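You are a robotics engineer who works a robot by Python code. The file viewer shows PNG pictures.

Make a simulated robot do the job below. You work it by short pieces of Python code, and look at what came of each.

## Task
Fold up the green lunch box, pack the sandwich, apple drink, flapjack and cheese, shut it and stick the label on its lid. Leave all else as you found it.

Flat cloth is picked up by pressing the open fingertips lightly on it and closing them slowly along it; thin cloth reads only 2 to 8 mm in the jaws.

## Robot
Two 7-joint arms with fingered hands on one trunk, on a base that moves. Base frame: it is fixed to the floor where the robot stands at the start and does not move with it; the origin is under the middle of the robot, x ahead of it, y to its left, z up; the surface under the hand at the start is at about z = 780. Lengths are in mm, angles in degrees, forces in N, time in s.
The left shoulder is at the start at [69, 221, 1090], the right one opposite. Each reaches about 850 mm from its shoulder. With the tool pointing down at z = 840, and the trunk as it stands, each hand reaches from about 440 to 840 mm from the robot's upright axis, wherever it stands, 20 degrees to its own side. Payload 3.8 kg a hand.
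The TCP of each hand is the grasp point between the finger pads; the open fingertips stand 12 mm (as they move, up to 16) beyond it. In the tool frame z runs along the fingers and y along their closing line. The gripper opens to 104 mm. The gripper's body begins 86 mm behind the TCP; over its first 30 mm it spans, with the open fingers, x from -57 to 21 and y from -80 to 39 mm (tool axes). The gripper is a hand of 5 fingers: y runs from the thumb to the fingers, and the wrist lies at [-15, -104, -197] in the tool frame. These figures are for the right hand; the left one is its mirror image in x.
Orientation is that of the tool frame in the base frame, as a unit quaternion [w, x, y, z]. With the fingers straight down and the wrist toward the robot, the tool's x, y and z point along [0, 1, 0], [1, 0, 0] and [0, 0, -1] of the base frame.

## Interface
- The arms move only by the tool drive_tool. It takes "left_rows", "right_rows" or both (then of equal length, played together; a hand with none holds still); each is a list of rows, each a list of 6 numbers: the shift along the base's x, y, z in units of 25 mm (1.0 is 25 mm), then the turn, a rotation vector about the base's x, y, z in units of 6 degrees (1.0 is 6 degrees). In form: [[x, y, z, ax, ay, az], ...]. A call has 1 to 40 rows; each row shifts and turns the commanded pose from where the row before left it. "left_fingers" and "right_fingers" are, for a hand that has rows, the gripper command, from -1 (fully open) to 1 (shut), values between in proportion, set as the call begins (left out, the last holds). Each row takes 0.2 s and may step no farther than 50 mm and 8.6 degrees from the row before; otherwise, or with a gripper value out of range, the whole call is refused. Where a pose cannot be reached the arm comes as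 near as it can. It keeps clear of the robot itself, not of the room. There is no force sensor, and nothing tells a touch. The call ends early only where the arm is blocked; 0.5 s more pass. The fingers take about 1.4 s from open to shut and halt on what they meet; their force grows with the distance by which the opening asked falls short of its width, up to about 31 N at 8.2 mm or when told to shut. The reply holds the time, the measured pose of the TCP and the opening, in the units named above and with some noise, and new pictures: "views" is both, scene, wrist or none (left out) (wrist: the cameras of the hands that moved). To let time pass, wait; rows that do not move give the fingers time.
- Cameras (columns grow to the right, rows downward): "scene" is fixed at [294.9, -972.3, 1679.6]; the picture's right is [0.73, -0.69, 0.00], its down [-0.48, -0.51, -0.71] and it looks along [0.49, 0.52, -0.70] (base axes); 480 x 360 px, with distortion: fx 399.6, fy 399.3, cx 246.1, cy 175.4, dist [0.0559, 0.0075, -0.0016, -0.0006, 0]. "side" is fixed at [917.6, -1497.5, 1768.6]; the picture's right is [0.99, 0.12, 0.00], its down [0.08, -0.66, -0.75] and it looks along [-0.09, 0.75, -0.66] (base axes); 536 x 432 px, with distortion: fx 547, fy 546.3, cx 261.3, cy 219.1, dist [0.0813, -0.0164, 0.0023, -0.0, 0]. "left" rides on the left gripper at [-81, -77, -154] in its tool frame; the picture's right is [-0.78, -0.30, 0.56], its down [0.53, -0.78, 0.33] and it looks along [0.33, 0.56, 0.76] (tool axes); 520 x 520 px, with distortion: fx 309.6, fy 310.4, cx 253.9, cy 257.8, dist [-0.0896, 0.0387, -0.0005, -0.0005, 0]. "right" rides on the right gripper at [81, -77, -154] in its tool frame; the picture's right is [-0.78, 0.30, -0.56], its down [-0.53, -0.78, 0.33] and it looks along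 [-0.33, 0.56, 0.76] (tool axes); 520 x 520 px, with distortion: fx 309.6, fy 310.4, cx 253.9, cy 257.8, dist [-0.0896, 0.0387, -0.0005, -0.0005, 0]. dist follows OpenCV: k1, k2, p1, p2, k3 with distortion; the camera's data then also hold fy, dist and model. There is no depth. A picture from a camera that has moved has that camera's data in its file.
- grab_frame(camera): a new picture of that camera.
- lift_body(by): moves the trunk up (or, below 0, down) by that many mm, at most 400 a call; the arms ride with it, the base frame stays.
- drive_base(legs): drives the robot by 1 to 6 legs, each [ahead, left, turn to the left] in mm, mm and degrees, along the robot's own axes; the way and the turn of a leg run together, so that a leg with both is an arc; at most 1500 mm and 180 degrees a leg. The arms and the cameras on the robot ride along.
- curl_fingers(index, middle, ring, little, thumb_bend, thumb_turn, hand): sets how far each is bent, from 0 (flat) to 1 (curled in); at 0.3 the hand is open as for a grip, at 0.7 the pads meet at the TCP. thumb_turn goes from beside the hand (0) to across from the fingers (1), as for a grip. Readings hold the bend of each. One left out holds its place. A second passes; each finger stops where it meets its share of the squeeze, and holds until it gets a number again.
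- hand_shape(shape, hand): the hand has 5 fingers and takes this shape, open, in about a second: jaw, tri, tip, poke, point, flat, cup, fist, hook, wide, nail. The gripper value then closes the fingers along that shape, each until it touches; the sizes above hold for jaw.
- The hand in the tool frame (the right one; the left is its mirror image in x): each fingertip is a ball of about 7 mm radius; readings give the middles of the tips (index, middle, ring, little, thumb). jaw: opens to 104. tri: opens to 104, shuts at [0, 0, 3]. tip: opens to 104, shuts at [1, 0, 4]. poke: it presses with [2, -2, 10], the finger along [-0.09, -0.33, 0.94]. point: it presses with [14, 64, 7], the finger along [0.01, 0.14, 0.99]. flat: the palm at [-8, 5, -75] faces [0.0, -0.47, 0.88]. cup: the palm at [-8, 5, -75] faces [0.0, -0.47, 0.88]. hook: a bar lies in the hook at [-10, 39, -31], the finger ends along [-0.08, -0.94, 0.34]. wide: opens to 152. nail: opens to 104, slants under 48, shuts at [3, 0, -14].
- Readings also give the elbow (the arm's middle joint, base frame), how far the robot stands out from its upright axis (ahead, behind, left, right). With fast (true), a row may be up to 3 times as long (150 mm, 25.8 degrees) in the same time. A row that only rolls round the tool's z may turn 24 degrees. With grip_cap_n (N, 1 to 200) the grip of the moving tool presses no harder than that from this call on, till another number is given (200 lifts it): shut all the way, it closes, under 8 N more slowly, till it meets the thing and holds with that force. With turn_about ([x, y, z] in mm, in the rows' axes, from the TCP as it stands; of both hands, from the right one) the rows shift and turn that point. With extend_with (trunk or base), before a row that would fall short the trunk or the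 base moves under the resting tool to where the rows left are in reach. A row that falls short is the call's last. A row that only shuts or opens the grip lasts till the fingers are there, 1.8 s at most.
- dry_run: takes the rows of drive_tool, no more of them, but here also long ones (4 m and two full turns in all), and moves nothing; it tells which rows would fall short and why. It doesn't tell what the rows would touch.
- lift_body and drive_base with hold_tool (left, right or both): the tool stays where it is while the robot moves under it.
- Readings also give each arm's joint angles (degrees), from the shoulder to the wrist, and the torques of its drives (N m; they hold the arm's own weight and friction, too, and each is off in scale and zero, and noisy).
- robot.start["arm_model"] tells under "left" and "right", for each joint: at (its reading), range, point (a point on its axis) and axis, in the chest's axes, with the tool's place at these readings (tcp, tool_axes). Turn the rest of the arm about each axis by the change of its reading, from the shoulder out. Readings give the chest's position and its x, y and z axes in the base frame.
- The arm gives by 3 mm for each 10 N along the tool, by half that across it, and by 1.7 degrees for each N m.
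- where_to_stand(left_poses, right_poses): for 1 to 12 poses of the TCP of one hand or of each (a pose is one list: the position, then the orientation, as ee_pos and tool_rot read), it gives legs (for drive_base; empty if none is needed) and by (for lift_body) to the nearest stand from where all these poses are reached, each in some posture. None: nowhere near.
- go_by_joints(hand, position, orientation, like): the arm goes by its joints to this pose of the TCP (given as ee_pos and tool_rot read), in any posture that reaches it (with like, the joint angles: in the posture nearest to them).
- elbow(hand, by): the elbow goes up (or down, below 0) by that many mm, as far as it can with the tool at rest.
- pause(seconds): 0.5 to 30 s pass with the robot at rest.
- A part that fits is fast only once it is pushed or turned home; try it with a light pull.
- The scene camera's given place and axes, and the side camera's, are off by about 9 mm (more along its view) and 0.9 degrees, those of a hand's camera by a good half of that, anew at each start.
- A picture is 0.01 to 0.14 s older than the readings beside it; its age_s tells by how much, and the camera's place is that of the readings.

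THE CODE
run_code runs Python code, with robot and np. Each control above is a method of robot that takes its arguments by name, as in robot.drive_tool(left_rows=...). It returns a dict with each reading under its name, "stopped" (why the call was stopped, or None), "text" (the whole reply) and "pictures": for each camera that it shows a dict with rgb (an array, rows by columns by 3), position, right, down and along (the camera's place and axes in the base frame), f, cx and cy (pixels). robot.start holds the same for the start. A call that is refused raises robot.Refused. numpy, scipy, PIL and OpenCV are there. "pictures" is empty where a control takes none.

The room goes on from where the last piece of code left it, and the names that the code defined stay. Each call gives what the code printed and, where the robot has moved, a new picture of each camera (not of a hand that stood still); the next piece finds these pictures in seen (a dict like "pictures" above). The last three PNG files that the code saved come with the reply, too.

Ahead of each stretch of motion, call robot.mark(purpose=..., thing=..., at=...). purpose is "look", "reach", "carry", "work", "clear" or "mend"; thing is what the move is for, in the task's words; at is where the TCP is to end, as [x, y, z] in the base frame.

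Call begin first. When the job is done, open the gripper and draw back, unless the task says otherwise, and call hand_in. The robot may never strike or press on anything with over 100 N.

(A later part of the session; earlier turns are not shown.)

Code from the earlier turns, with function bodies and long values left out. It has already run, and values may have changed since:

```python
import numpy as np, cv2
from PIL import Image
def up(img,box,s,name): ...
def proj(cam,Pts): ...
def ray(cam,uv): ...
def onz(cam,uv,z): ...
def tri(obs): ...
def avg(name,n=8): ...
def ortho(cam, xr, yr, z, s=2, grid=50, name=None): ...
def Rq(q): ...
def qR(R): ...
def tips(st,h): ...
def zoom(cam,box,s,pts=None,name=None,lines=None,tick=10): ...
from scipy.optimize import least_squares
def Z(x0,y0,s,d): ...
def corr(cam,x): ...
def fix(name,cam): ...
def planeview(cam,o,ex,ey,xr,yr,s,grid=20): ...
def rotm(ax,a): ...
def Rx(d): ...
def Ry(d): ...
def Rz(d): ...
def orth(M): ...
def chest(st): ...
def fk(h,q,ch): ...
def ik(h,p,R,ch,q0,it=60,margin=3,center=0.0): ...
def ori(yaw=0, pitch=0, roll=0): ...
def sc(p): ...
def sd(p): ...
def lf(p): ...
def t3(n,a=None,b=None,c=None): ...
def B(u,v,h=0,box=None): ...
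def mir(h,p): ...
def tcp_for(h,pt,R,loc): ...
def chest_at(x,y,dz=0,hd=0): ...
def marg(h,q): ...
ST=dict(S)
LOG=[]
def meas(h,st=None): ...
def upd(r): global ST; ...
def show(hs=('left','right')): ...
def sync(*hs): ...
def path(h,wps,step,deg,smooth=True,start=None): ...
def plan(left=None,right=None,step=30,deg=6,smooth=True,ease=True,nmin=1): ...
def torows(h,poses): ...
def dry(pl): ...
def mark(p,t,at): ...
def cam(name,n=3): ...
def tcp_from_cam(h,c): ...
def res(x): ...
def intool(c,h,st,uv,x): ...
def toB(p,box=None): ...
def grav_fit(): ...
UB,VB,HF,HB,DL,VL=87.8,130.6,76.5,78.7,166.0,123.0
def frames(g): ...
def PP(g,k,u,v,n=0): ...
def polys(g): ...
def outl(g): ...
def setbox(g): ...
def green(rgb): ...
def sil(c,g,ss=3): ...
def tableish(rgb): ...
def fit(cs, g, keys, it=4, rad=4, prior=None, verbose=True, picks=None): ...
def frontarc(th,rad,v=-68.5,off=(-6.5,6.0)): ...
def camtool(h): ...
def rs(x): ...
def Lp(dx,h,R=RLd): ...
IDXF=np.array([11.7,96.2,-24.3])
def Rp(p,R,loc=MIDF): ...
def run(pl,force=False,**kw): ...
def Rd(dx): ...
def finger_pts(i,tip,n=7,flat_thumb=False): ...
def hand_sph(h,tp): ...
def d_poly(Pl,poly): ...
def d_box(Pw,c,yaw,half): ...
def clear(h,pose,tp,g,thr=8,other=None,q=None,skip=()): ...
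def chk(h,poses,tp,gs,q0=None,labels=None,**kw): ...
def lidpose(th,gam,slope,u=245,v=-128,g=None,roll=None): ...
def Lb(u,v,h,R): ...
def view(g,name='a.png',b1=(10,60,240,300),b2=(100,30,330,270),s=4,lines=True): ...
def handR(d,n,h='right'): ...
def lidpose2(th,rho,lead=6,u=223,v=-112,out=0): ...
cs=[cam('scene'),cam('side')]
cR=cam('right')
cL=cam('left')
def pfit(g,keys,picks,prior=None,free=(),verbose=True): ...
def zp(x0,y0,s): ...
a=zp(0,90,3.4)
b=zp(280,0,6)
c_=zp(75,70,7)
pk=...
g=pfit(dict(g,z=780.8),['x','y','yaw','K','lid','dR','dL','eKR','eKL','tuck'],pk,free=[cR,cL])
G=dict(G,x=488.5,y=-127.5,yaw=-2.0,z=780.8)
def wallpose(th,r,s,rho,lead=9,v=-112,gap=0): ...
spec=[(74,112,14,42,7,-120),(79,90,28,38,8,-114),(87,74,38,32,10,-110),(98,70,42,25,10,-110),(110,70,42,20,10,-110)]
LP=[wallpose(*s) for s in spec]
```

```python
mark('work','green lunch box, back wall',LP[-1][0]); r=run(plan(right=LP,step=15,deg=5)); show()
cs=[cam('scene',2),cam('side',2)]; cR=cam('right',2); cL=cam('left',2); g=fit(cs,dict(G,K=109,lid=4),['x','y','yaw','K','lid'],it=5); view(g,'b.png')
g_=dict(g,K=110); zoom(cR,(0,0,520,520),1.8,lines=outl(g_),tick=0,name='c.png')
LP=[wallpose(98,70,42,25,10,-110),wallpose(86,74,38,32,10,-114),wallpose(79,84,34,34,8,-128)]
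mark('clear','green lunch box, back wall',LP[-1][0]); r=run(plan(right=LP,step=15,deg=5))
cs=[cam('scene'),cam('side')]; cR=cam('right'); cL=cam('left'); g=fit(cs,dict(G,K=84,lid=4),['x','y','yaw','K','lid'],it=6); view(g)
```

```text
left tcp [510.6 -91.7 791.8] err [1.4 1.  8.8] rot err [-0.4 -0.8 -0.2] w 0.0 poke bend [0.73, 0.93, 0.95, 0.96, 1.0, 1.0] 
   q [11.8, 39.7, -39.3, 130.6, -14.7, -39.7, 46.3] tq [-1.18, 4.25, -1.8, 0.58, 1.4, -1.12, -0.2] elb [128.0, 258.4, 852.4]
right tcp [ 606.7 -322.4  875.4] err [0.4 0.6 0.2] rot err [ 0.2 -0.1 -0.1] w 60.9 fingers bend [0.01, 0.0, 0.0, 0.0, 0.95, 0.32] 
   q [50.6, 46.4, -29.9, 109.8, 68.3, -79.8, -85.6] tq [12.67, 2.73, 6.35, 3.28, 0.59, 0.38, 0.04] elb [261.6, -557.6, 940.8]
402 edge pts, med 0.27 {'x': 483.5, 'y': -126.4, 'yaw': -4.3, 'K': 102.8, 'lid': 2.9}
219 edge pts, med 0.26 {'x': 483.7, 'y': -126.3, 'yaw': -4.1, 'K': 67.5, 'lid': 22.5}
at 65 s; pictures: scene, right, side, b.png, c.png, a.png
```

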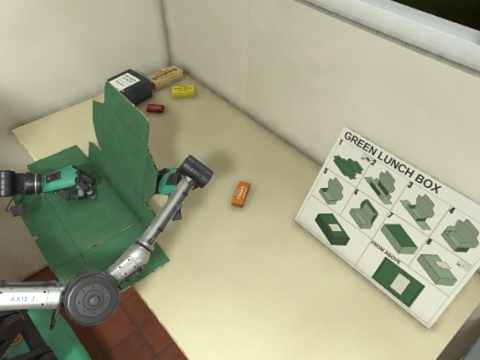

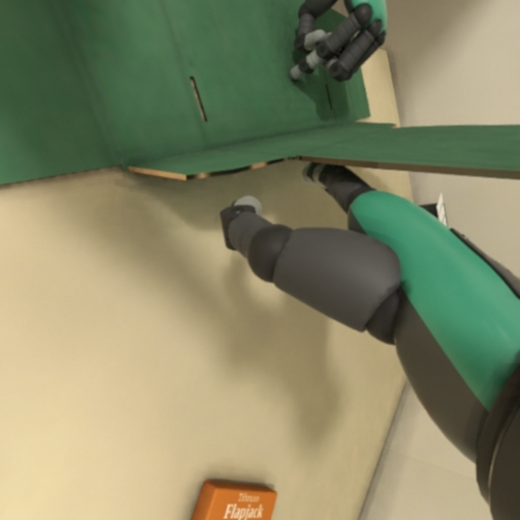

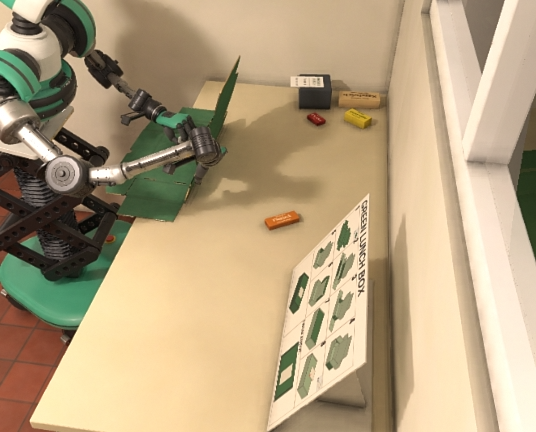

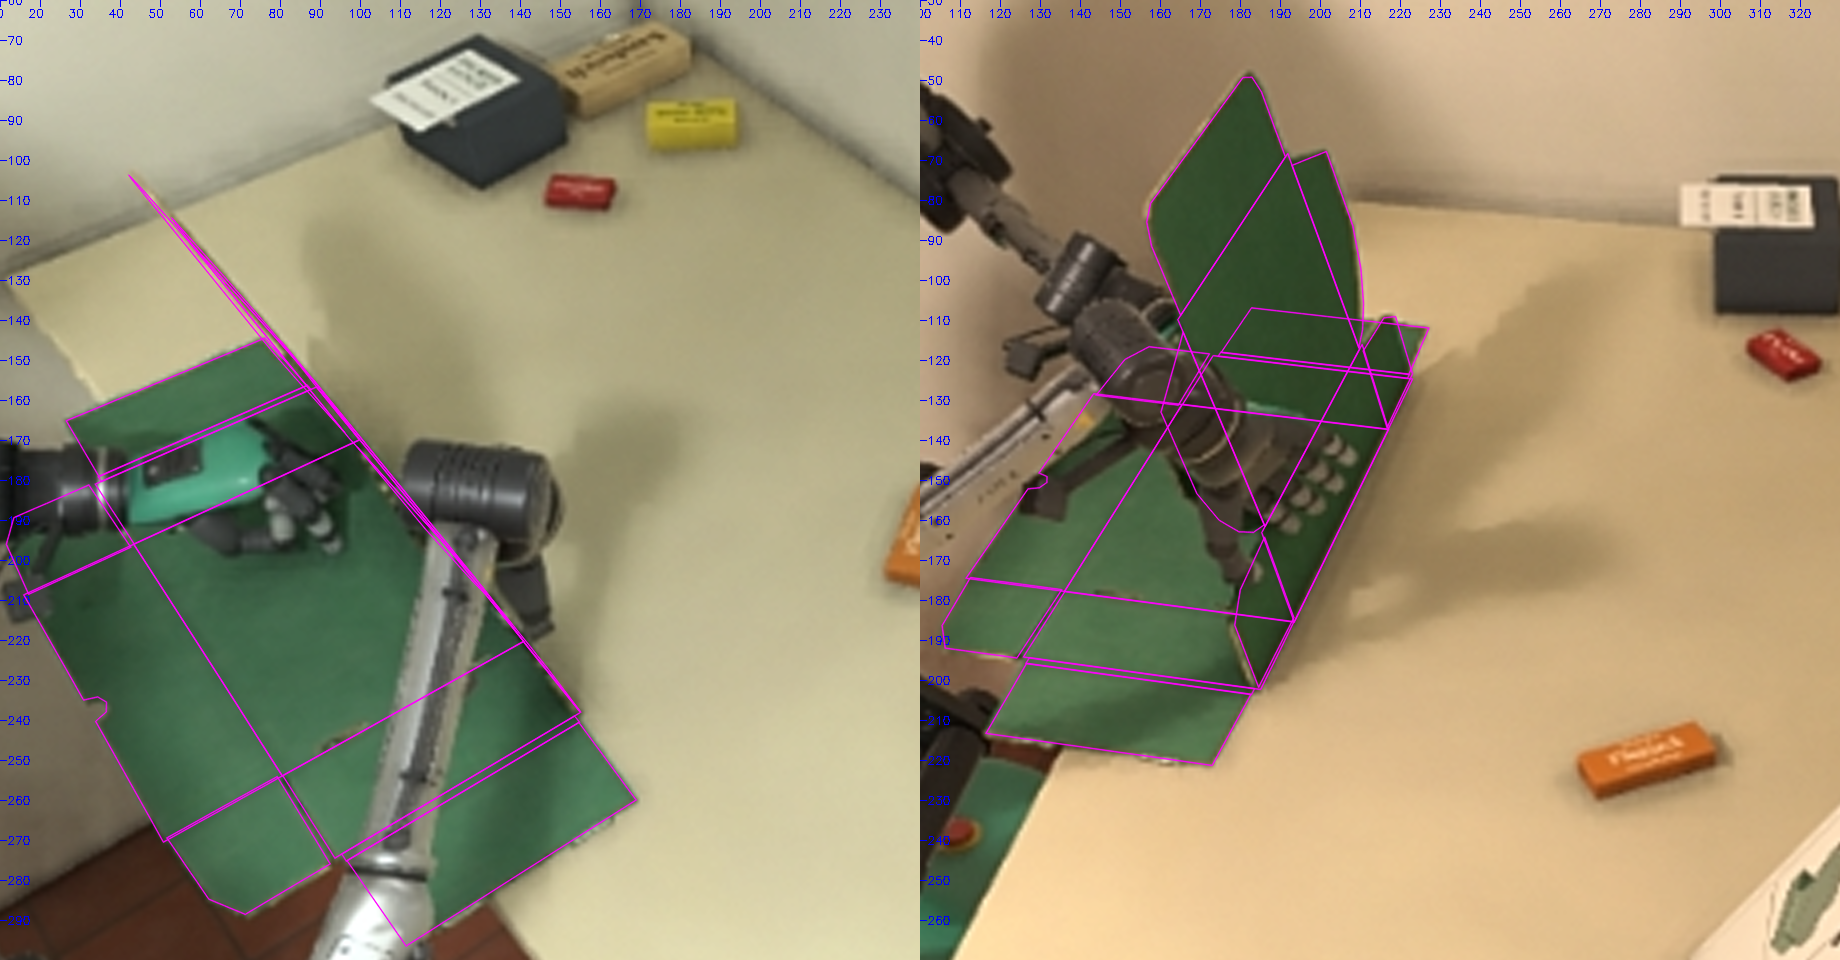

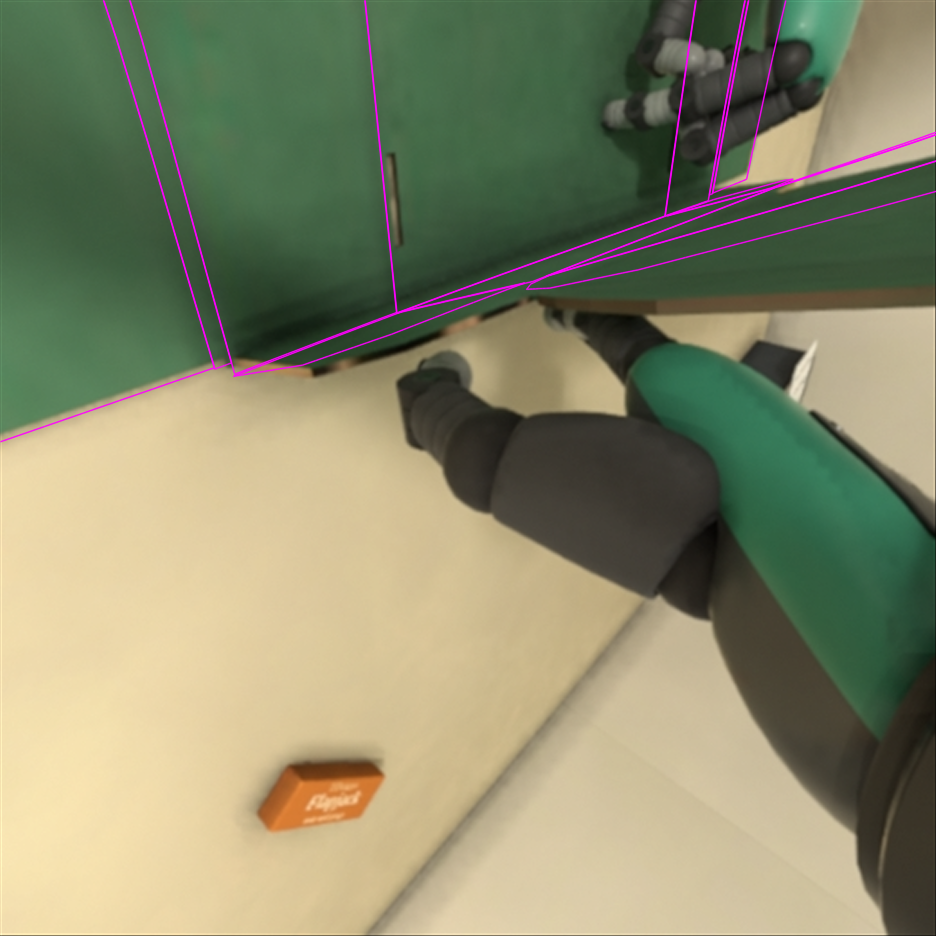

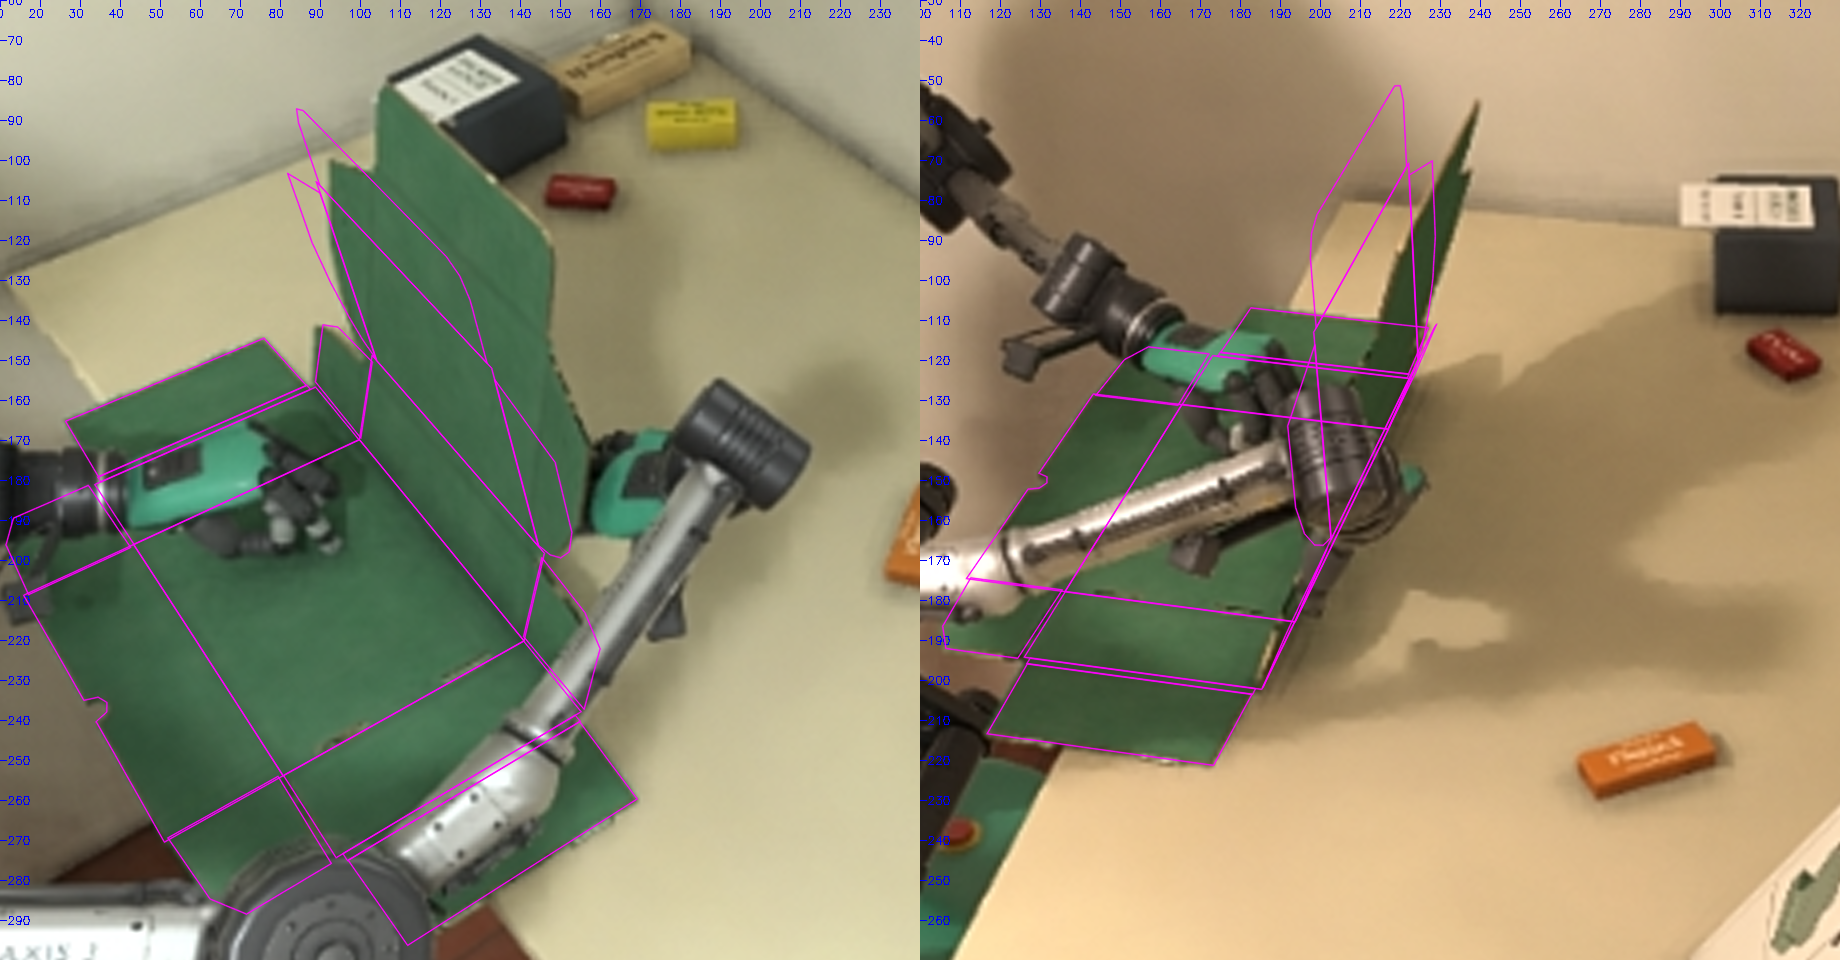

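```python
g=fit(cs,dict(G,x=483.6,y=-126.3,yaw=-4.2,K=73,lid=1),['x','y','yaw','K','lid'],it=6); G=dict(G,x=g['x'],y=g['y'],yaw=g['yaw']); setbox(G)
print(clear('right',meas('right'),ST['right_fingertips'],g,thr=15))
spec=[(64,100,22,44,2,-124),(56,112,12,52,-3,-128)]
LP=[wallpose(*s) for s in spec]
chk('right',LP,ST['right_fingertips'],[dict(G,K=s[0],lid=1,dR=5) for s in spec],thr=10)
mark('clear','green lunch box, back wall',LP[-1][0]); r=run(plan(right=LP,step=15,deg=5))
cs=[cam('scene'),cam('side')]
def scan(g,key,vals,cams_):
    best=[]
    for v in vals:
        gg=dict(g); gg[key]=v; sc_=0
        for c in cams_:
            sl=sil(c,gg,1); a=c['rgb'].astype(float); gr=((a[...,1]-a[...,0])>8)&(a[...,1]<150); tb=tableish(c['rgb'])
            sc_+=(sl*gr).sum()-(sl*tb).sum()
        best.append(sc_)
    return vals[int(np.argmax(best))]
k=scan(g,'K',list(range(40,90,2)),cs); g=fit(cs,dict(g,K=k),['x','y','yaw','K','lid','dR'],it=6); view(g)
print(clear('right',meas('right'),ST['right_fingertips'],g,thr=35))
```

```text
279 edge pts, med 0.26 {'x': 483.8, 'y': -125.8, 'yaw': -4.0, 'K': 72.3, 'lid': 1.5}
K/idx8:4 lid/idx8:1 eKR/idx8:9 dR/idx5:-2
0 ok m24(j6) lid/idx8:1 eKR/th8:10 dR/idx5:-1
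1 ok m30(j6) lid/idx8:3 eKR/th8:9 dR/idx3:-4
294 edge pts, med 0.26 {'x': 483.7, 'y': -125.7, 'yaw': -4.0, 'K': 58.9, 'lid': -0.4, 'dR': 4.5}
K/idx8:29 lid/idx8:9 eKR/th7:11 dR/idx3:2
at 67 s; pictures: scene, right, side, a.png
```

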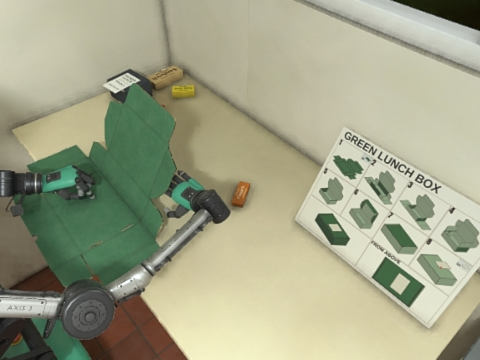

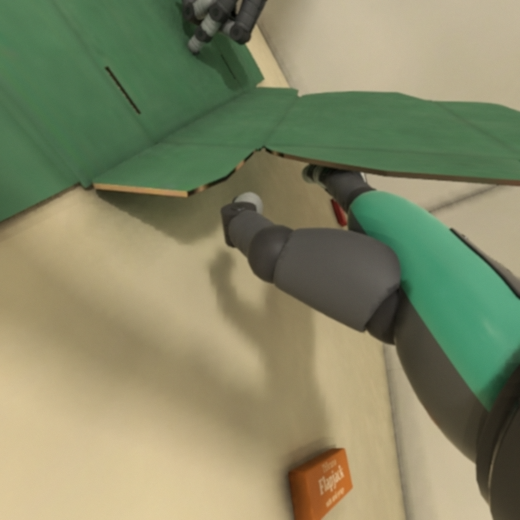

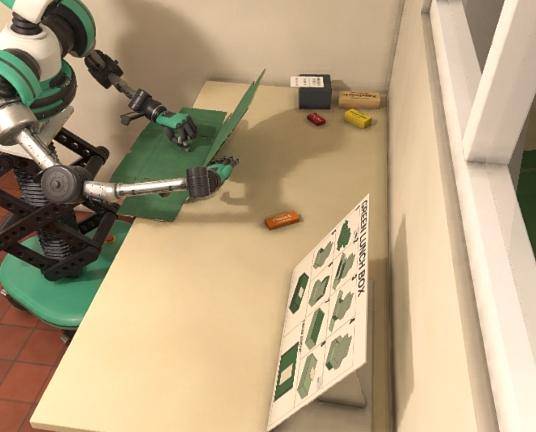

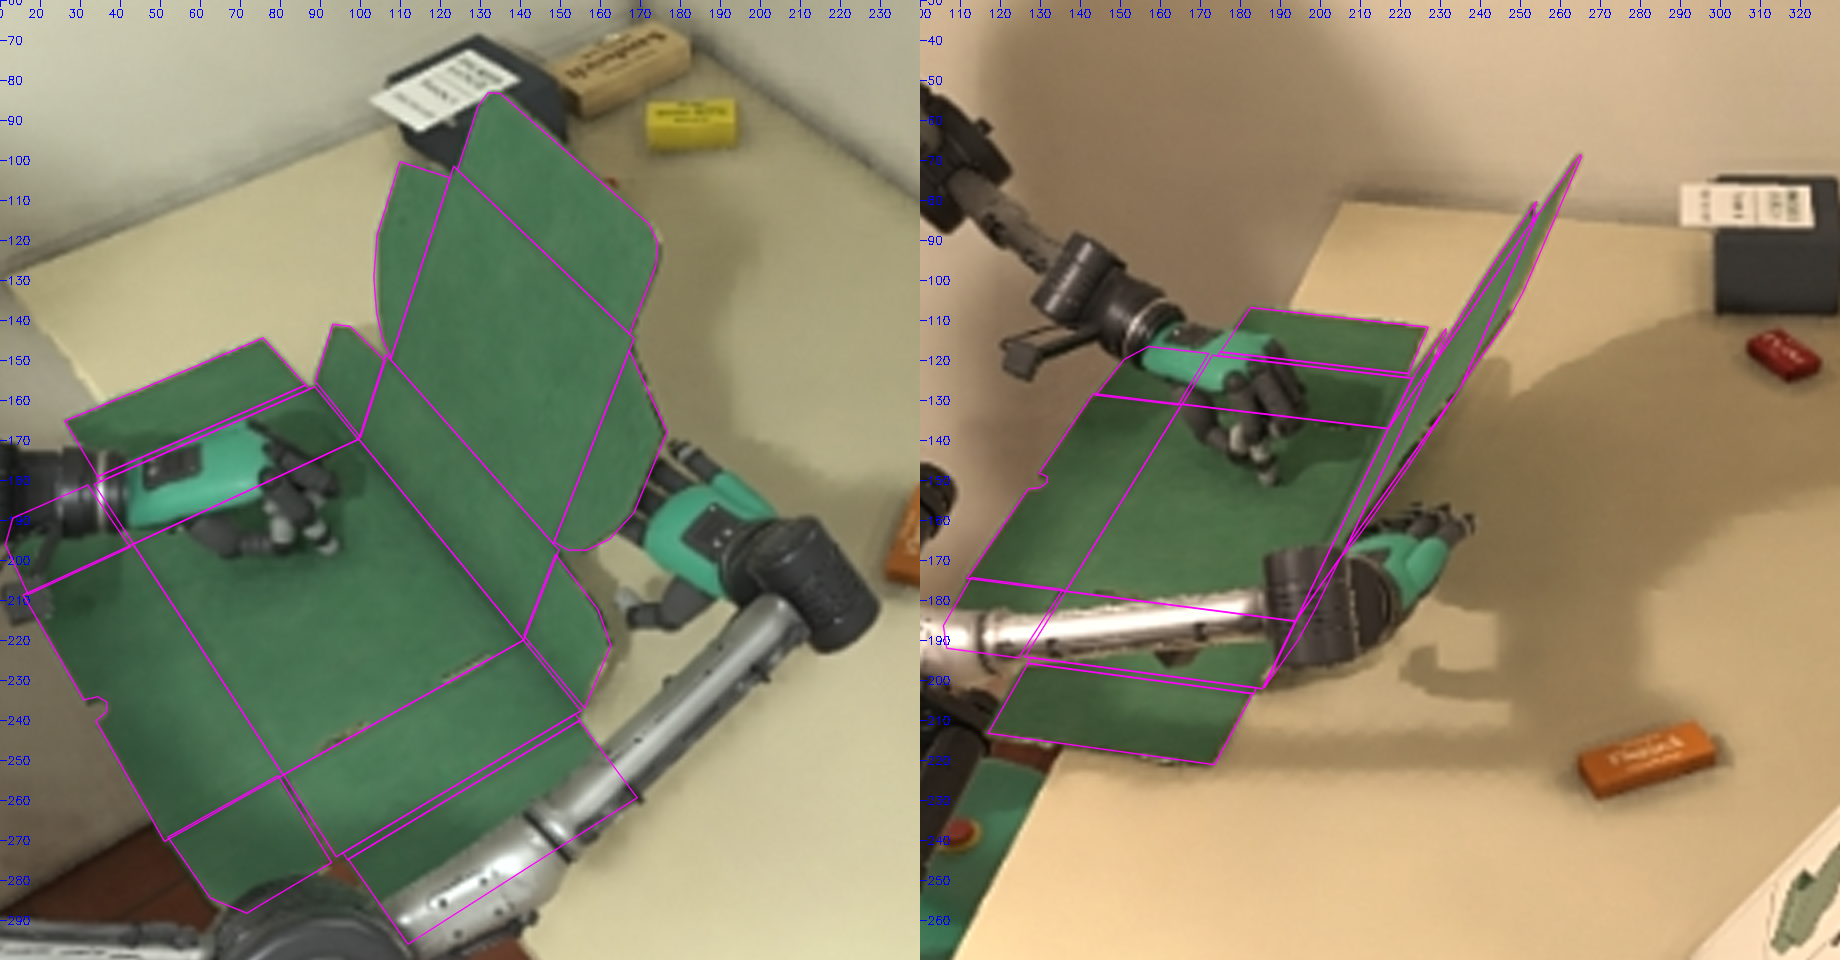

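```python
G=dict(G,x=g['x'],y=g['y'],yaw=g['yaw']); setbox(G); print(toB(tips(ST,'left')[0]))
RLp=ori(-22,39); pin=Lb(-20,-5,-1.5,RLp); pinm=Lb(-20,-5,9,RLp)
chk('left',[pinm]*4,ST['left_fingertips'],[dict(G,K=k) for k in (120,128,134,140)],thr=12)
spec=[(64,100,22,44,2,-118),(76,84,32,38,8,-112),(88,74,38,32,10,-108),(100,72,42,25,10,-108),(112,71,42,20,10,-108),(124,70,42,16,10,-108),(136,69,42,12,10,-108)]
LP=[wallpose(*s) for s in spec]
chk('right',LP,ST['right_fingertips'],[dict(G,K=s[0],lid=1,dR=2) for s in spec],other=('left',pinm,ST['left_fingertips']),thr=10)
```

```text
[17.  30.6  7.6]
0 ok m9(j4) base/idx8:-3 F/th4:8 table/idx8:-0
1 ok m9(j4) base/idx8:-3 F/th4:8 table/idx8:-0
2 ok m9(j4) base/idx8:-3 F/th4:8 table/idx8:-0
3 ok m9(j4) base/idx8:-3 F/th4:8 lid/palm:0 table/idx8:-0
0 ok m24(j6) lid/idx7:0 eKR/th8:7 dR/idx4:-3
1 ok m26(j6) K/idx8:3 lid/idx7:0 eKR/th8:8 dR/idx6:0
2 ok m32(j6) K/idx8:1 lid/idx7:1 eKR/th8:7 dR/idx6:1
3 ok m39(j6) K/idx8:1 lid/idx7:1 eKR/th8:7 dR/idx6:1
4 ok m28(j4) K/idx8:1 lid/idx7:1 eKR/th8:6 dR/idx6:2
5 ok m16(j4) K/idx8:1 lid/idx7:1 eKR/th8:5 dR/idx6:2
6 ok m7(j4) K/idx8:1 lid/idx7:1 eKR/th8:5 dR/idx6:2
at 67 s; pictures: none, as the robot has not moved
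```

```python
pl=plan(left=[Lb(13,28,17,ori(-24,36)),Lb(-16,-2,18,RLp),pin],step=12)
mark('reach','green lunch box',pin[0]); r=run(pl); show(['left'])
mark('work','green lunch box, back wall',LP[-1][0]); r=run(plan(right=LP,step=17,deg=5.5)); show(); print(ST['right_fingertips'][0])
cs=[cam('scene',2),cam('side',2)]; k=scan(dict(G,lid=0),'K',list(range(110,146,2)),cs); g=fit(cs,dict(G,K=k,lid=0),['x','y','yaw','K','lid'],it=6); view(g,'b.png')
r=upd(robot.pause(seconds=2)); show()
```

```text
left tcp [ 463.6 -125.2  788.9] err [-0.4  0.5  8.9] rot err [-0.3 -0.6 -0.2] w 0.0 poke bend [0.7, 0.93, 0.95, 0.96, 1.0, 1.0] 
   q [0.3, 31.7, -42.7, 133.4, -36.6, -39.8, 51.2] tq [-0.67, 2.86, 0.08, 1.23, 0.59, -0.76, -0.11] elb [76.1, 223.3, 832.9]
left tcp [ 464.9 -125.5  789.5] err [0.9 0.2 9.5] rot err [-0.4 -0.7 -0.3] w 0.0 poke bend [0.7, 0.93, 0.95, 0.96, 1.0, 1.0] 
   q [0.5, 31.6, -42.6, 133.4, -36.5, -39.8, 51.1] tq [-3.74, 2.94, -1.3, -0.47, 0.99, -1.6, -0.23] elb [78.4, 221.5, 830.4]
right tcp [ 548.6 -324.6  873.1] err [1.4 0.6 0.6] rot err [ 0.1 -0.3 -0.3] w 65.1 fingers bend [0.01, 0.0, 0.0, 0.0, 0.92, 0.31] 
   q [24.0, 60.7, -21.6, 136.3, 43.2, -57.6, -67.1] tq [6.9, 5.5, 6.02, 3.03, -0.12, 0.37, 0.15] elb [167.7, -607.8, 947.8]
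[10.8, 95.6, -25.2]
397 edge pts, med 0.25 {'x': 471.8, 'y': -122.2, 'yaw': -7.1, 'K': 125.4, 'lid': 1.4}
left tcp [ 463.5 -125.4  787.8] err [-0.5  0.3  7.8] rot err [-0.3 -0.6 -0.3] w 0.0 poke bend [0.69, 0.93, 0.95, 0.96, 1.0, 1.0] 
   q [0.3, 31.6, -42.7, 133.5, -36.6, -39.8, 51.2] tq [-1.15, 3.05, -0.04, 0.28, 0.67, -1.07, -0.16] elb [77.3, 223.3, 828.8]
right tcp [ 548.1 -325.4  872. ] err [ 0.9 -0.2 -0.5] rot err [-0.2 -0.3 -0.3] w 73.9 fingers bend [0.01, 0.0, 0.0, 0.0, 0.86, 0.39] 
   q [24.1, 60.6, -21.7, 136.0, 43.1, -57.5, -67.4] tq [7.4, 5.22, 6.01, 3.84, 0.17, 0.63, 0.26] elb [167.7, -607.8, 947.8]
at 74 s; pictures: scene, right, left, side, b.png
```

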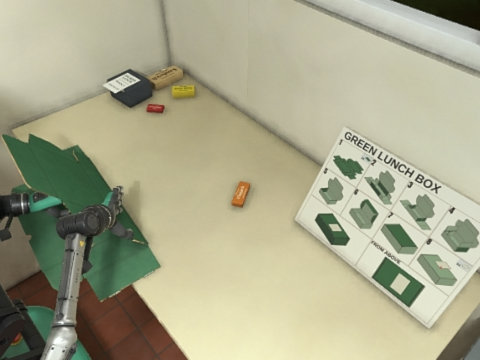

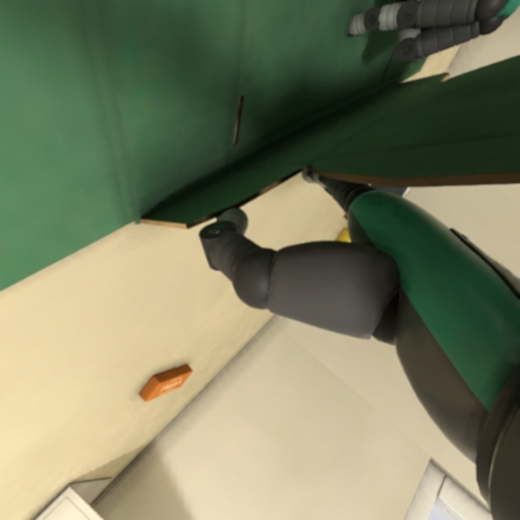

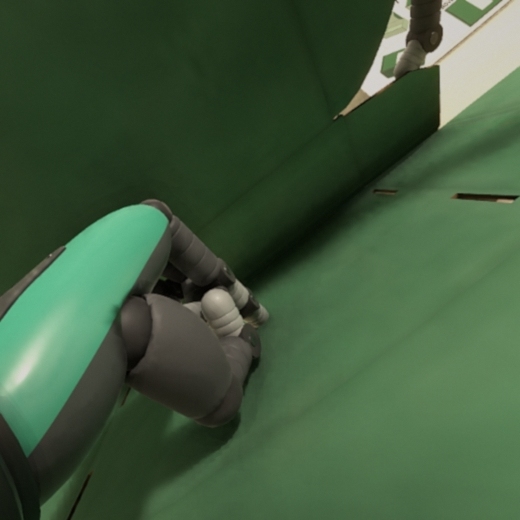

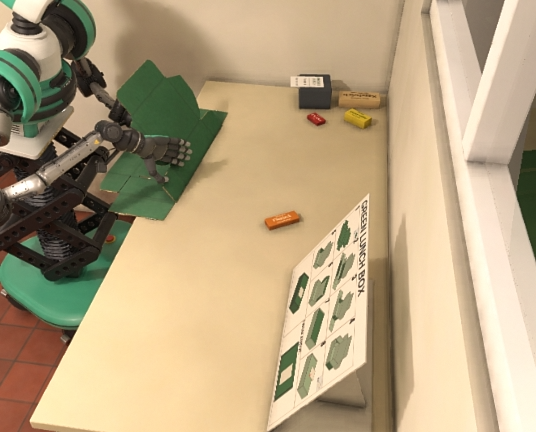

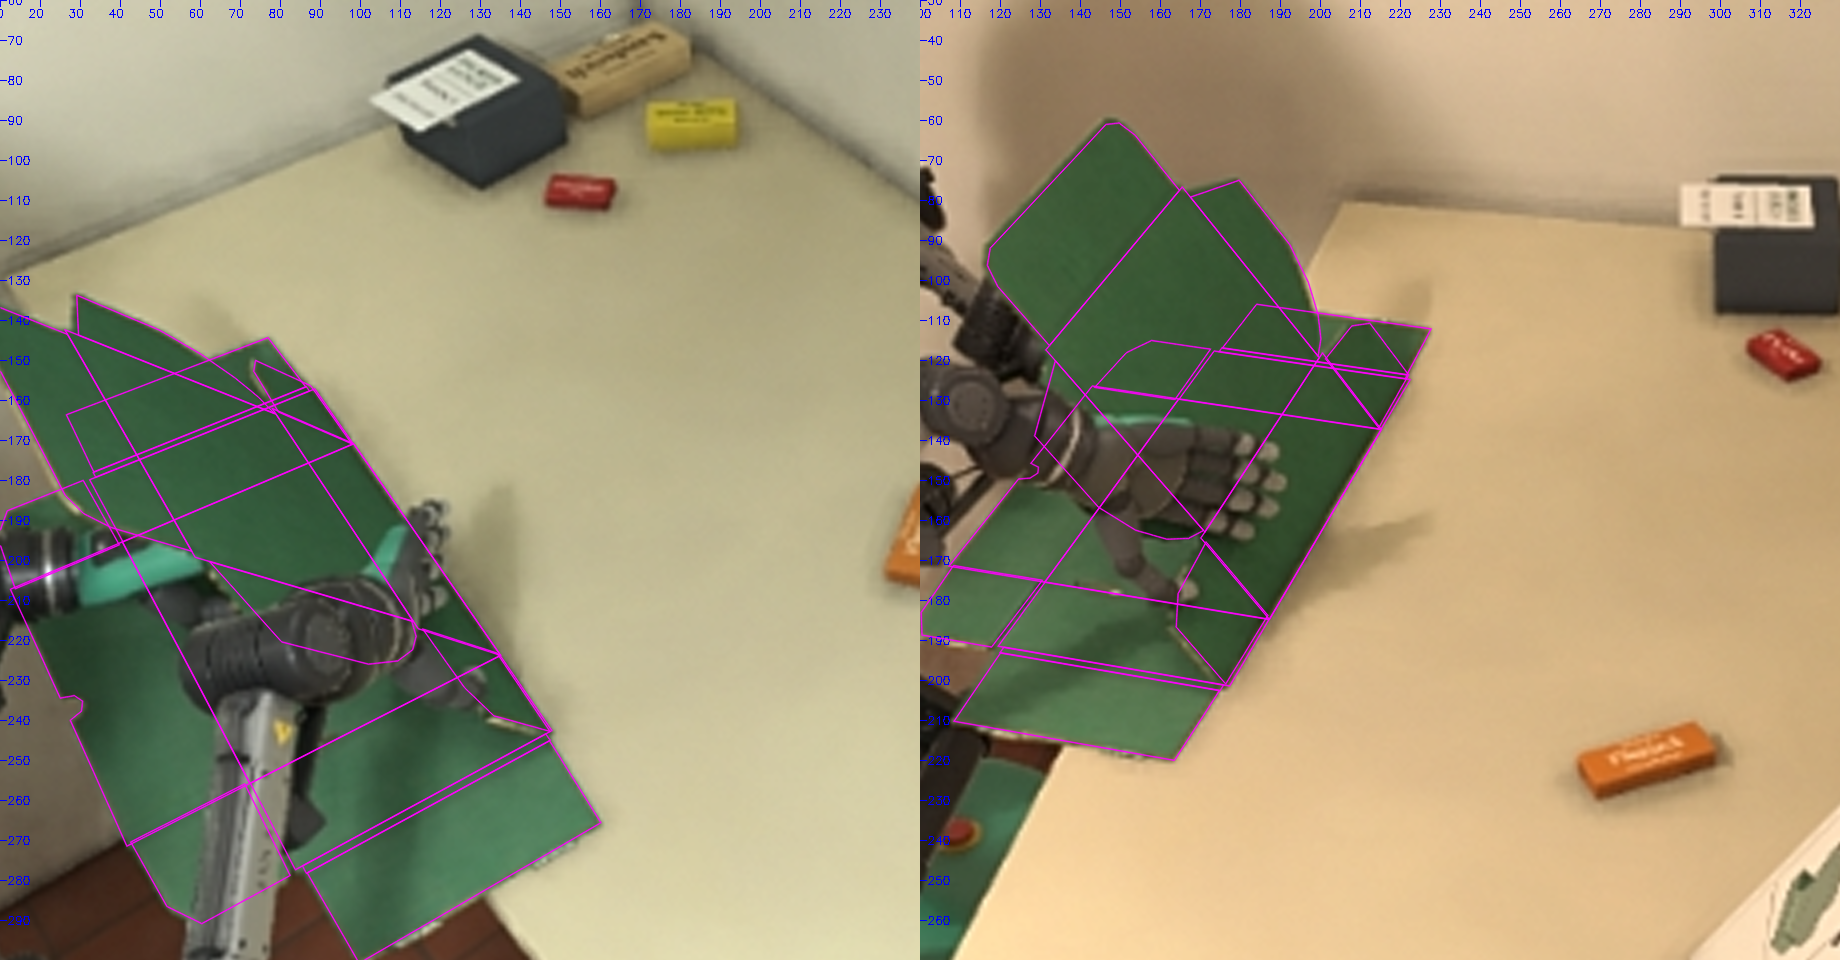

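```python
cs=[cam('scene',2),cam('side',2)]; g=fit(cs,g,['x','y','yaw','K','lid','eKR'],it=6); print(ST['right_fingertips'][4],toB(tips(ST,'left')[0],dict(c=[g['x'],g['y']],yaw=g['yaw'])))
print(clear('right',meas('right'),ST['right_fingertips'],g,thr=15))
G=dict(G,x=g['x'],y=g['y'],yaw=g['yaw']); setbox(G)
spec=[(112,78,42,22,10,-112),(98,82,40,27,10,-114),(84,90,32,34,8,-120),(70,104,20,44,3,-128),(62,112,14,50,-2,-132)]
LP=[wallpose(*s) for s in spec]
chk('right',LP,ST['right_fingertips'],[dict(G,K=max(s[0],75),lid=0,dR=2) for s in spec],thr=10)
mark('clear','green lunch box, back wall',LP[-1][0]); r=run(plan(right=LP,step=20,deg=6)); show(); print(ST['right_fingertips'][4])
cs=[cam('scene'),cam('side')]; k=scan(dict(G,lid=0),'K',list(range(56,96,2)),cs); g=fit(cs,dict(G,K=k,lid=0),['x','y','yaw','K','lid','dR'],it=6); view(g)
print(clear('right',meas('right'),ST['right_fingertips'],g,thr=35))
```

```text
398 edge pts, med 0.25 {'x': 471.7, 'y': -122.4, 'yaw': -7.1, 'K': 125.2, 'lid': 1.3, 'eKR': -3.2}
[49.9, 16.4, -28.2] [-3.8 -7.5  7.4]
K/idx6:1 lid/idx6:2 eKR/th8:-7 dR/palm:0
0 ok m21(j4) K/idx8:1 lid/idx7:1 dR/idx6:1
1 ok m35(j6) K/idx8:2 lid/idx7:1 dR/idx7:1
2 ok m33(j6) K/idx8:7 lid/idx8:1 dR/idx6:0
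3 ok m35(j6) dR/idx5:8
4 ok m38(j6) 
left tcp [ 463.1 -125.4  787.6] err [-0.9  0.3  7.6] rot err [-0.4 -0.7 -0.3] w 0.0 poke bend [0.68, 0.93, 0.95, 0.96, 1.0, 1.0] 
   q [0.3, 31.6, -42.7, 133.5, -36.7, -39.8, 51.2] tq [-0.99, 2.52, 0.86, 0.27, 0.67, -0.99, -0.2] elb [77.3, 223.3, 828.8]
right tcp [ 635.  -358.6  836.9] err [-0.3 -0.8  0.2] rot err [-0.3 -0.2  0. ] w 74.7 fingers bend [0.01, 0.0, 0.0, 0.0, 0.84, 0.37] 
   q [51.0, 39.3, -20.9, 77.9, 94.4, -82.7, -91.4] tq [14.58, 5.11, 6.62, 4.62, 1.05, 0.45, 0.13] elb [274.8, -533.8, 926.8]
[50.4, 15.2, -31.3]
265 edge pts, med 0.25 {'x': 472.2, 'y': -121.8, 'yaw': -7.0, 'K': 63.5, 'lid': 1.0, 'dR': 5.5}
K/idx8:27 lid/idx8:8 eKR/th8:15 dR/idx4:-0
at 77 s; pictures: scene, right, side, a.png
```

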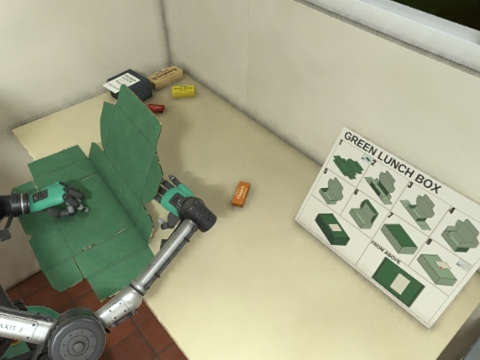

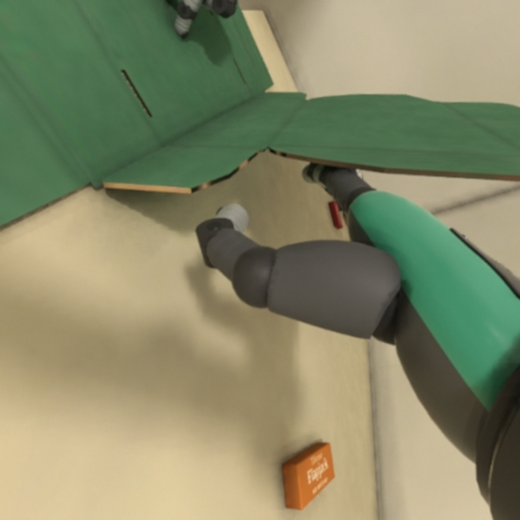

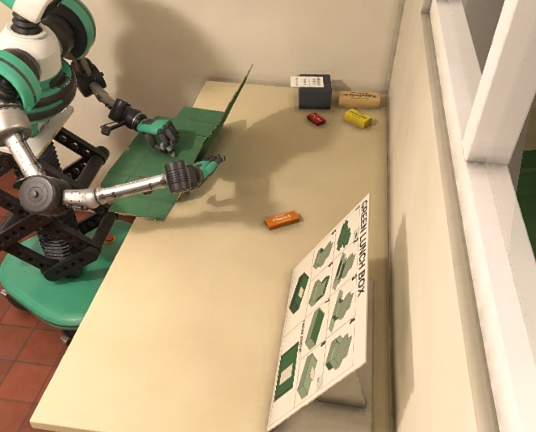

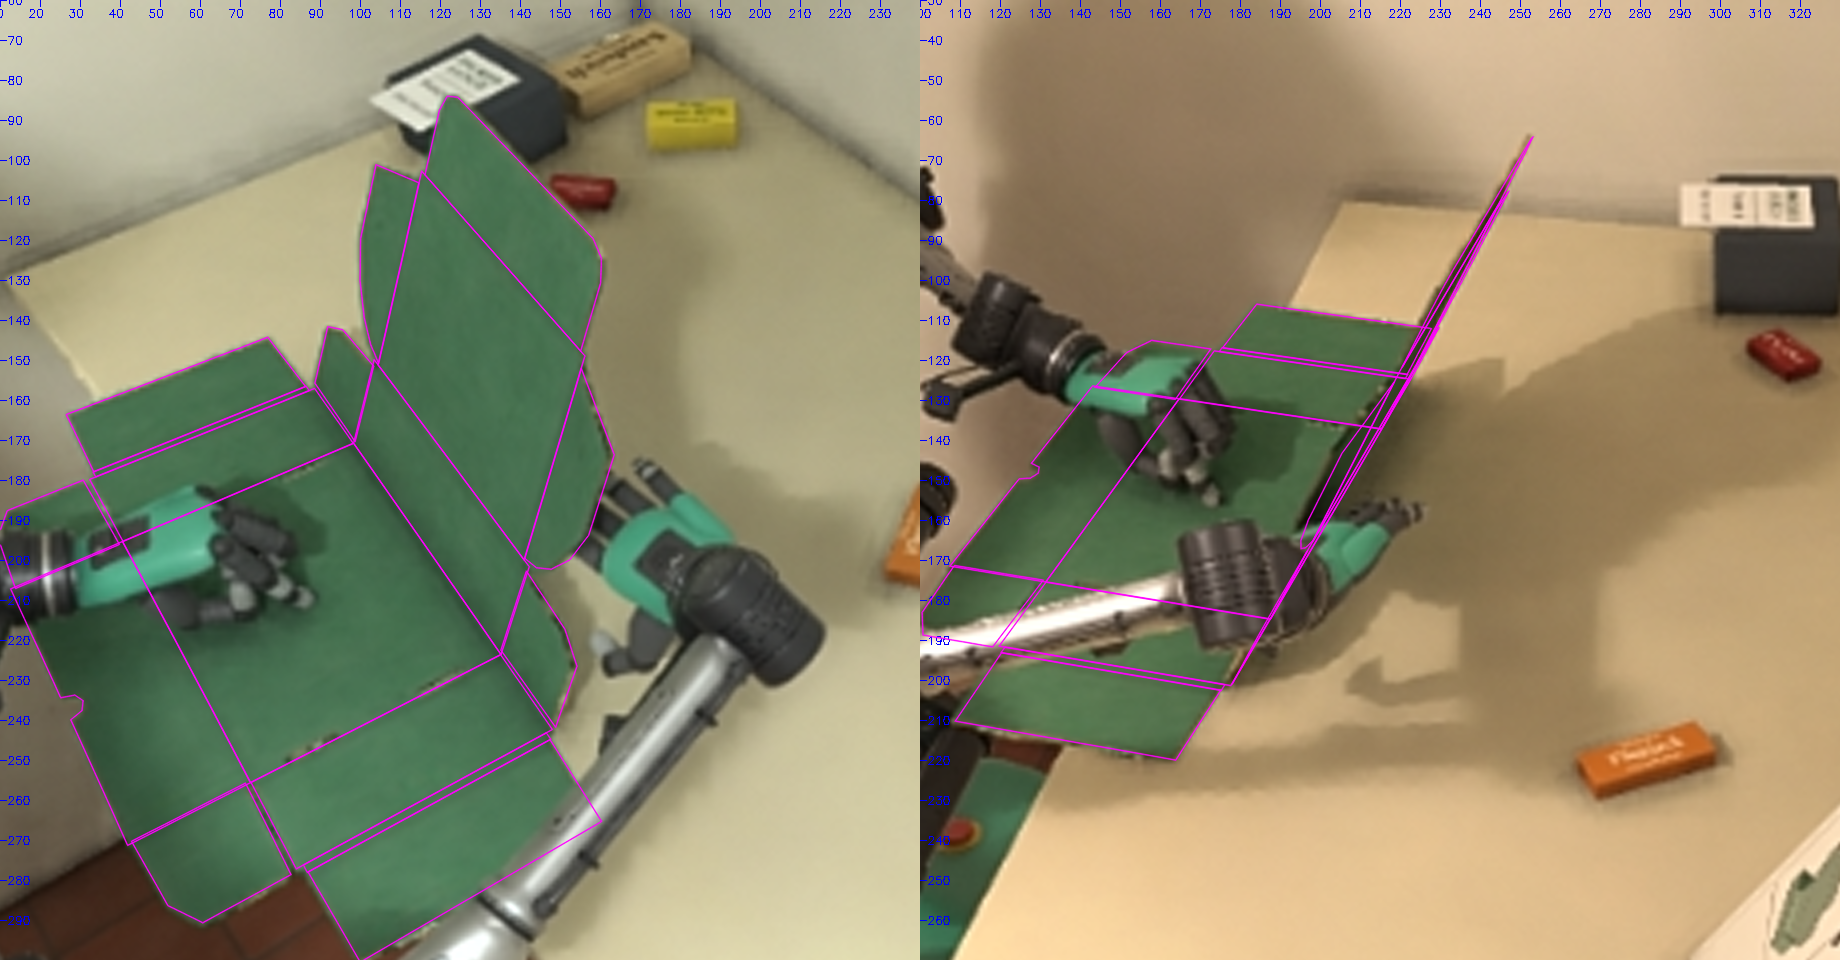

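```python
rec=[L for L in LOG if 'right_joint angles' in L]
def feats(h,L):
    ch=chest(L); p,R,pts,axs=fk(h,L[h+'_joint angles'],ch); return p,R,pts,axs
gz=np.array([0,0,-9.81])
def gravA(h,L):
    p,R,pts,axs=feats(h,L); rows=[]
    for j in range(7):
        a=axs[j]; row=[]
        row+=[a@np.cross(R[:,k],gz) for k in range(3)]
        for c,jm in ((pts[5],4),((pts[4]+pts[5])/2,3),(pts[3],2)):
            row.append(a@np.cross((c-pts[j])/1000,gz) if j<=jm+1 else 0)
        row[0:3]=[a@np.cross(R[:,k],gz) for k in range(3)]
        rows.append(row)
    return np.array(rows)
free_t=[L for L in rec if L['clock']<6 or 12<L['clock']<16 or 18<L['clock']<32 or 40<L['clock']<47]
A=np.array([gravA('right',L) for L in free_t]); Y=np.array([L['right_joint torques'] for L in free_t])
def mdl(x,A): return (A@x[:6])*x[6:13]+x[13:20]
sg=np.array([.6,.6,.4,.4,.12,.1,.03])
s_=least_squares(lambda x:np.r_[((mdl(x,A)-Y)/sg).ravel(),(np.abs(x[6:13])-1)/0.08,x[13:20]/sg/2],np.r_[np.zeros(6),np.ones(7),np.zeros(7)],loss='soft_l1')
XG=s_.x; np.set_printoptions(precision=2); print(XG,len(free_t)); print((mdl(XG,A)-Y).std(0))
def force(L,loc,h='right'):
    p,R,pts,axs=feats(h,L); t=p+R@np.array(loc); dt=(np.array(L[h+'_joint torques'])-mdl(XG,gravA(h,L)))/XG[6:13]
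    J=np.cross(axs,(t-pts)/1000); F=np.linalg.lstsq(J/sg[:,None],dt/sg,rcond=None)[0]; return F,dt
for L in rec:
    if L['clock']>46 or 7<L['clock']<18 or 32<L['clock']<38: F,dt=force(L,L['right_fingertips'][0] if L['clock']>30 else L['right_fingertips'][4]); print(L['clock'],F,dt)
np.set_printoptions(precision=1)
```

```text
[ 0.   -0.09 -0.1  -0.96 -1.68 -2.31  1.02  1.01  1.    0.96  1.    1.    1.   -0.05 -1.01  0.46 -0.17 -0.01  0.01  0.04] 18
[0.27 0.39 0.14 0.17 0.06 0.07 0.02]
8.0 [-0.89  0.36 -1.14] [-1.02 -0.18 -0.45 -0.22  0.16 -0.21  0.  ]
9.5 [ 5.04  1.09 -5.6 ] [-1.12 -0.09 -0.77 -1.83  0.06  0.41  0.02]
10.4 [ 6.82  0.42 -4.49] [-0.49  0.45 -0.09 -1.48 -0.34  0.67  0.05]
13.1 [ 0.5  -0.09 -0.5 ] [ 0.27 -0.45 -0.05 -0.35 -0.05  0.03 -0.01]
14.6 [-0.71  0.01  0.3 ] [ 0.44 -0.43 -0.17  0.02 -0.01 -0.14  0.01]
15.1 [-0.15 -0.14 -0.18] [ 0.17 -0.35  0.05 -0.21  0.03 -0.06 -0.02]
17.1 [  6.94   1.24 -10.37] [-2.56  0.54 -1.52 -3.83  0.25  0.04 -0.01]
33.3 [-0.08  0.62 -2.67] [-2.62  0.3  -1.03 -0.95 -0.18 -0.47 -0.07]
34.8 [-1.53 -1.39 -5.48] [-4.5   1.78 -1.94 -1.86 -0.37 -1.63 -0.05]
37.1 [-2.41 -2.07 -6.09] [-4.18  1.88 -2.11 -2.15  0.1  -2.01 -0.08]
46.9 [-0.25 -0.64  0.65] [ 0.15  0.38  0.3   0.07  0.12 -0.    0.02]
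49.4 [-0.35 -0.53  0.73] [ 0.23  0.39  0.15  0.04  0.16 -0.04  0.02]
51.1 [-0.38 -0.33  2.62] [ 1.62  0.25  0.66  0.96  0.61 -0.01  0.08]
53.4 [-1.32  0.44  1.65] [ 0.9  -0.64  0.17  0.21  0.4  -0.39  0.08]
54.7 [-1.88 -0.09  1.88] [ 0.96 -0.21  0.1   0.3   0.48 -0.51  0.07]
57.2 [-1.75  0.21 -0.41] [-0.24 -0.24 -0.66 -0.16  0.03 -0.57 -0.03]
58.9 [-0.57  0.1   0.28] [-0.89  0.47 -0.16  0.39  0.07 -0.19  0.04]
62.0 [-1.81  0.88 -1.28] [-0.6  -0.81 -1.1   0.24  0.39 -0.36 -0.06]
64.6 [-0.73  0.45  0.28] [-0.1  -0.06 -0.15  0.27  0.18 -0.14  0.02]
66.5 [-0.67  0.05  0.3 ] [ 0.21 -0.13 -0.04  0.22  0.09 -0.16 -0.02]
68.6 [-0.05  0.58  0.19] [-0.51 -0.03 -0.    0.28  0.04 -0.1   0.07]
72.1 [-0.16  0.92 -2.39] [-1.46 -0.27 -0.97 -0.11  0.17 -0.55  0.03]
74.2 [-1.11  1.9  -1.12] [-1.   -0.55 -1.    0.72  0.46 -0.29  0.14]
77.3 [0.04 0.01 0.44] [-0.61  0.53  0.16  0.26  0.09 -0.01  0.05]
at 77 s; pictures: none, as the robot has not moved
```

```python
freeL=[L for L in rec if L['clock']<6 or 20<L['clock']<26 or 28.5<L['clock']<41.5 or 49<L['clock']<50]
A=np.array([gravA('left',L) for L in freeL]); Y=np.array([L['left_joint torques'] for L in freeL])
s_=least_squares(lambda x:np.r_[((mdl(x,A)-Y)/sg).ravel(),(np.abs(x[6:13])-1)/0.08,x[13:20]/sg/2,(x[:6]-XG[:6])/np.array([.02,.02,.02,.3,.3,.3])],np.r_[XG[:6],np.ones(7),np.zeros(7)],loss='soft_l1')
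XGs={'right':XG,'left':s_.x}; np.set_printoptions(precision=2); print(s_.x,(mdl(s_.x,A)-Y).std(0))
def force(L,loc,h='right'):
    X=XGs[h]; p,R,pts,axs=feats(h,L); t=p+R@np.array(loc); dt=(np.array(L[h+'_joint torques'])-mdl(X,gravA(h,L)))/X[6:13]
    J=np.cross(axs,(t-pts)/1000); F=np.linalg.lstsq(J/sg[:,None],dt/sg,rcond=None)[0]; return F,dt
for L in rec:
    if L['clock']>42 or 7<L['clock']<20 or 25<L['clock']<28: F,dt=force(L,L['left_fingertips'][0],'left'); print(L['clock'],F,L['left_fingertips'][0])
np.set_printoptions(precision=1)
zoom(cam('right'),(150,0,260,70),10,name='a.png')
```

```text
[ 0.   -0.08 -0.1  -0.96 -1.66 -2.19  1.02  0.97  1.01  0.98  1.    1.    1.   -0.21 -0.57 -0.3  -0.08  0.03 -0.05 -0.04] [0.31 0.46 0.22 0.23 0.04 0.06 0.03]
8.0 [-1.02 -1.13 -8.94] [-1.9, -0.6, 3.1]
9.5 [-0.62 -1.36 -8.61] [-1.9, 0.9, 3.3]
10.4 [ -1.18   0.05 -13.55] [-1.9, 0.9, 3.3]
13.1 [  0.32  -0.5  -14.21] [-1.9, 0.9, 3.3]
14.6 [  1.84  -1.64 -13.95] [-2.3, 1.9, 2.8]
15.1 [  2.01  -1.54 -14.53] [-2.3, 1.9, 2.8]
17.1 [  0.84  -2.03 -13.22] [-1.0, 2.8, 4.2]
18.9 [ -0.1   -0.42 -14.26] [-1.0, 2.8, 4.2]
26.2 [ -2.85  -1.4  -10.59] [-2.5, -2.6, 2.2]
43.0 [ 0.25 -0.4  -3.32] [-2.0, -1.0, 1.7]
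45.6 [ 1.49 -0.36 -2.32] [-3.0, -5.7, 0.3]
46.9 [ 0.16  0.1  -0.03] [-2.2, 1.9, 3.3]
49.4 [ 1.29 -0.76 -0.49] [-2.2, 1.9, 3.3]
51.1 [  0.1   -0.47 -10.07] [-1.9, 3.5, 3.7]
53.4 [ -1.73  -0.8  -12.62] [-3.1, -0.2, 2.7]
54.7 [ -0.3    0.06 -10.12] [-2.0, 2.6, 2.2]
57.2 [ -2.28   1.12 -12.13] [-3.1, 0.8, 3.6]
58.9 [ -2.67  -0.07 -13.43] [-3.6, -1.2, 3.4]
62.0 [ -4.61  -1.52 -15.71] [-5.5, -2.1, 1.6]
64.6 [ -1.29   3.68 -13.71] [-3.0, -4.2, 0.9]
66.5 [ -3.03   6.39 -13.98] [-3.0, -6.1, 0.5]
68.6 [  1.26  -1.67 -12.51] [-2.1, 3.1, 4.0]
72.1 [ -3.89   1.46 -15.78] [-0.9, 0.6, 2.9]
74.2 [  1.73  -1.43 -14.29] [-2.3, 3.0, 3.9]
77.3 [  3.71  -1.9  -14.4 ] [-2.3, 3.0, 3.9]
at 77 s; pictures: a.png
```

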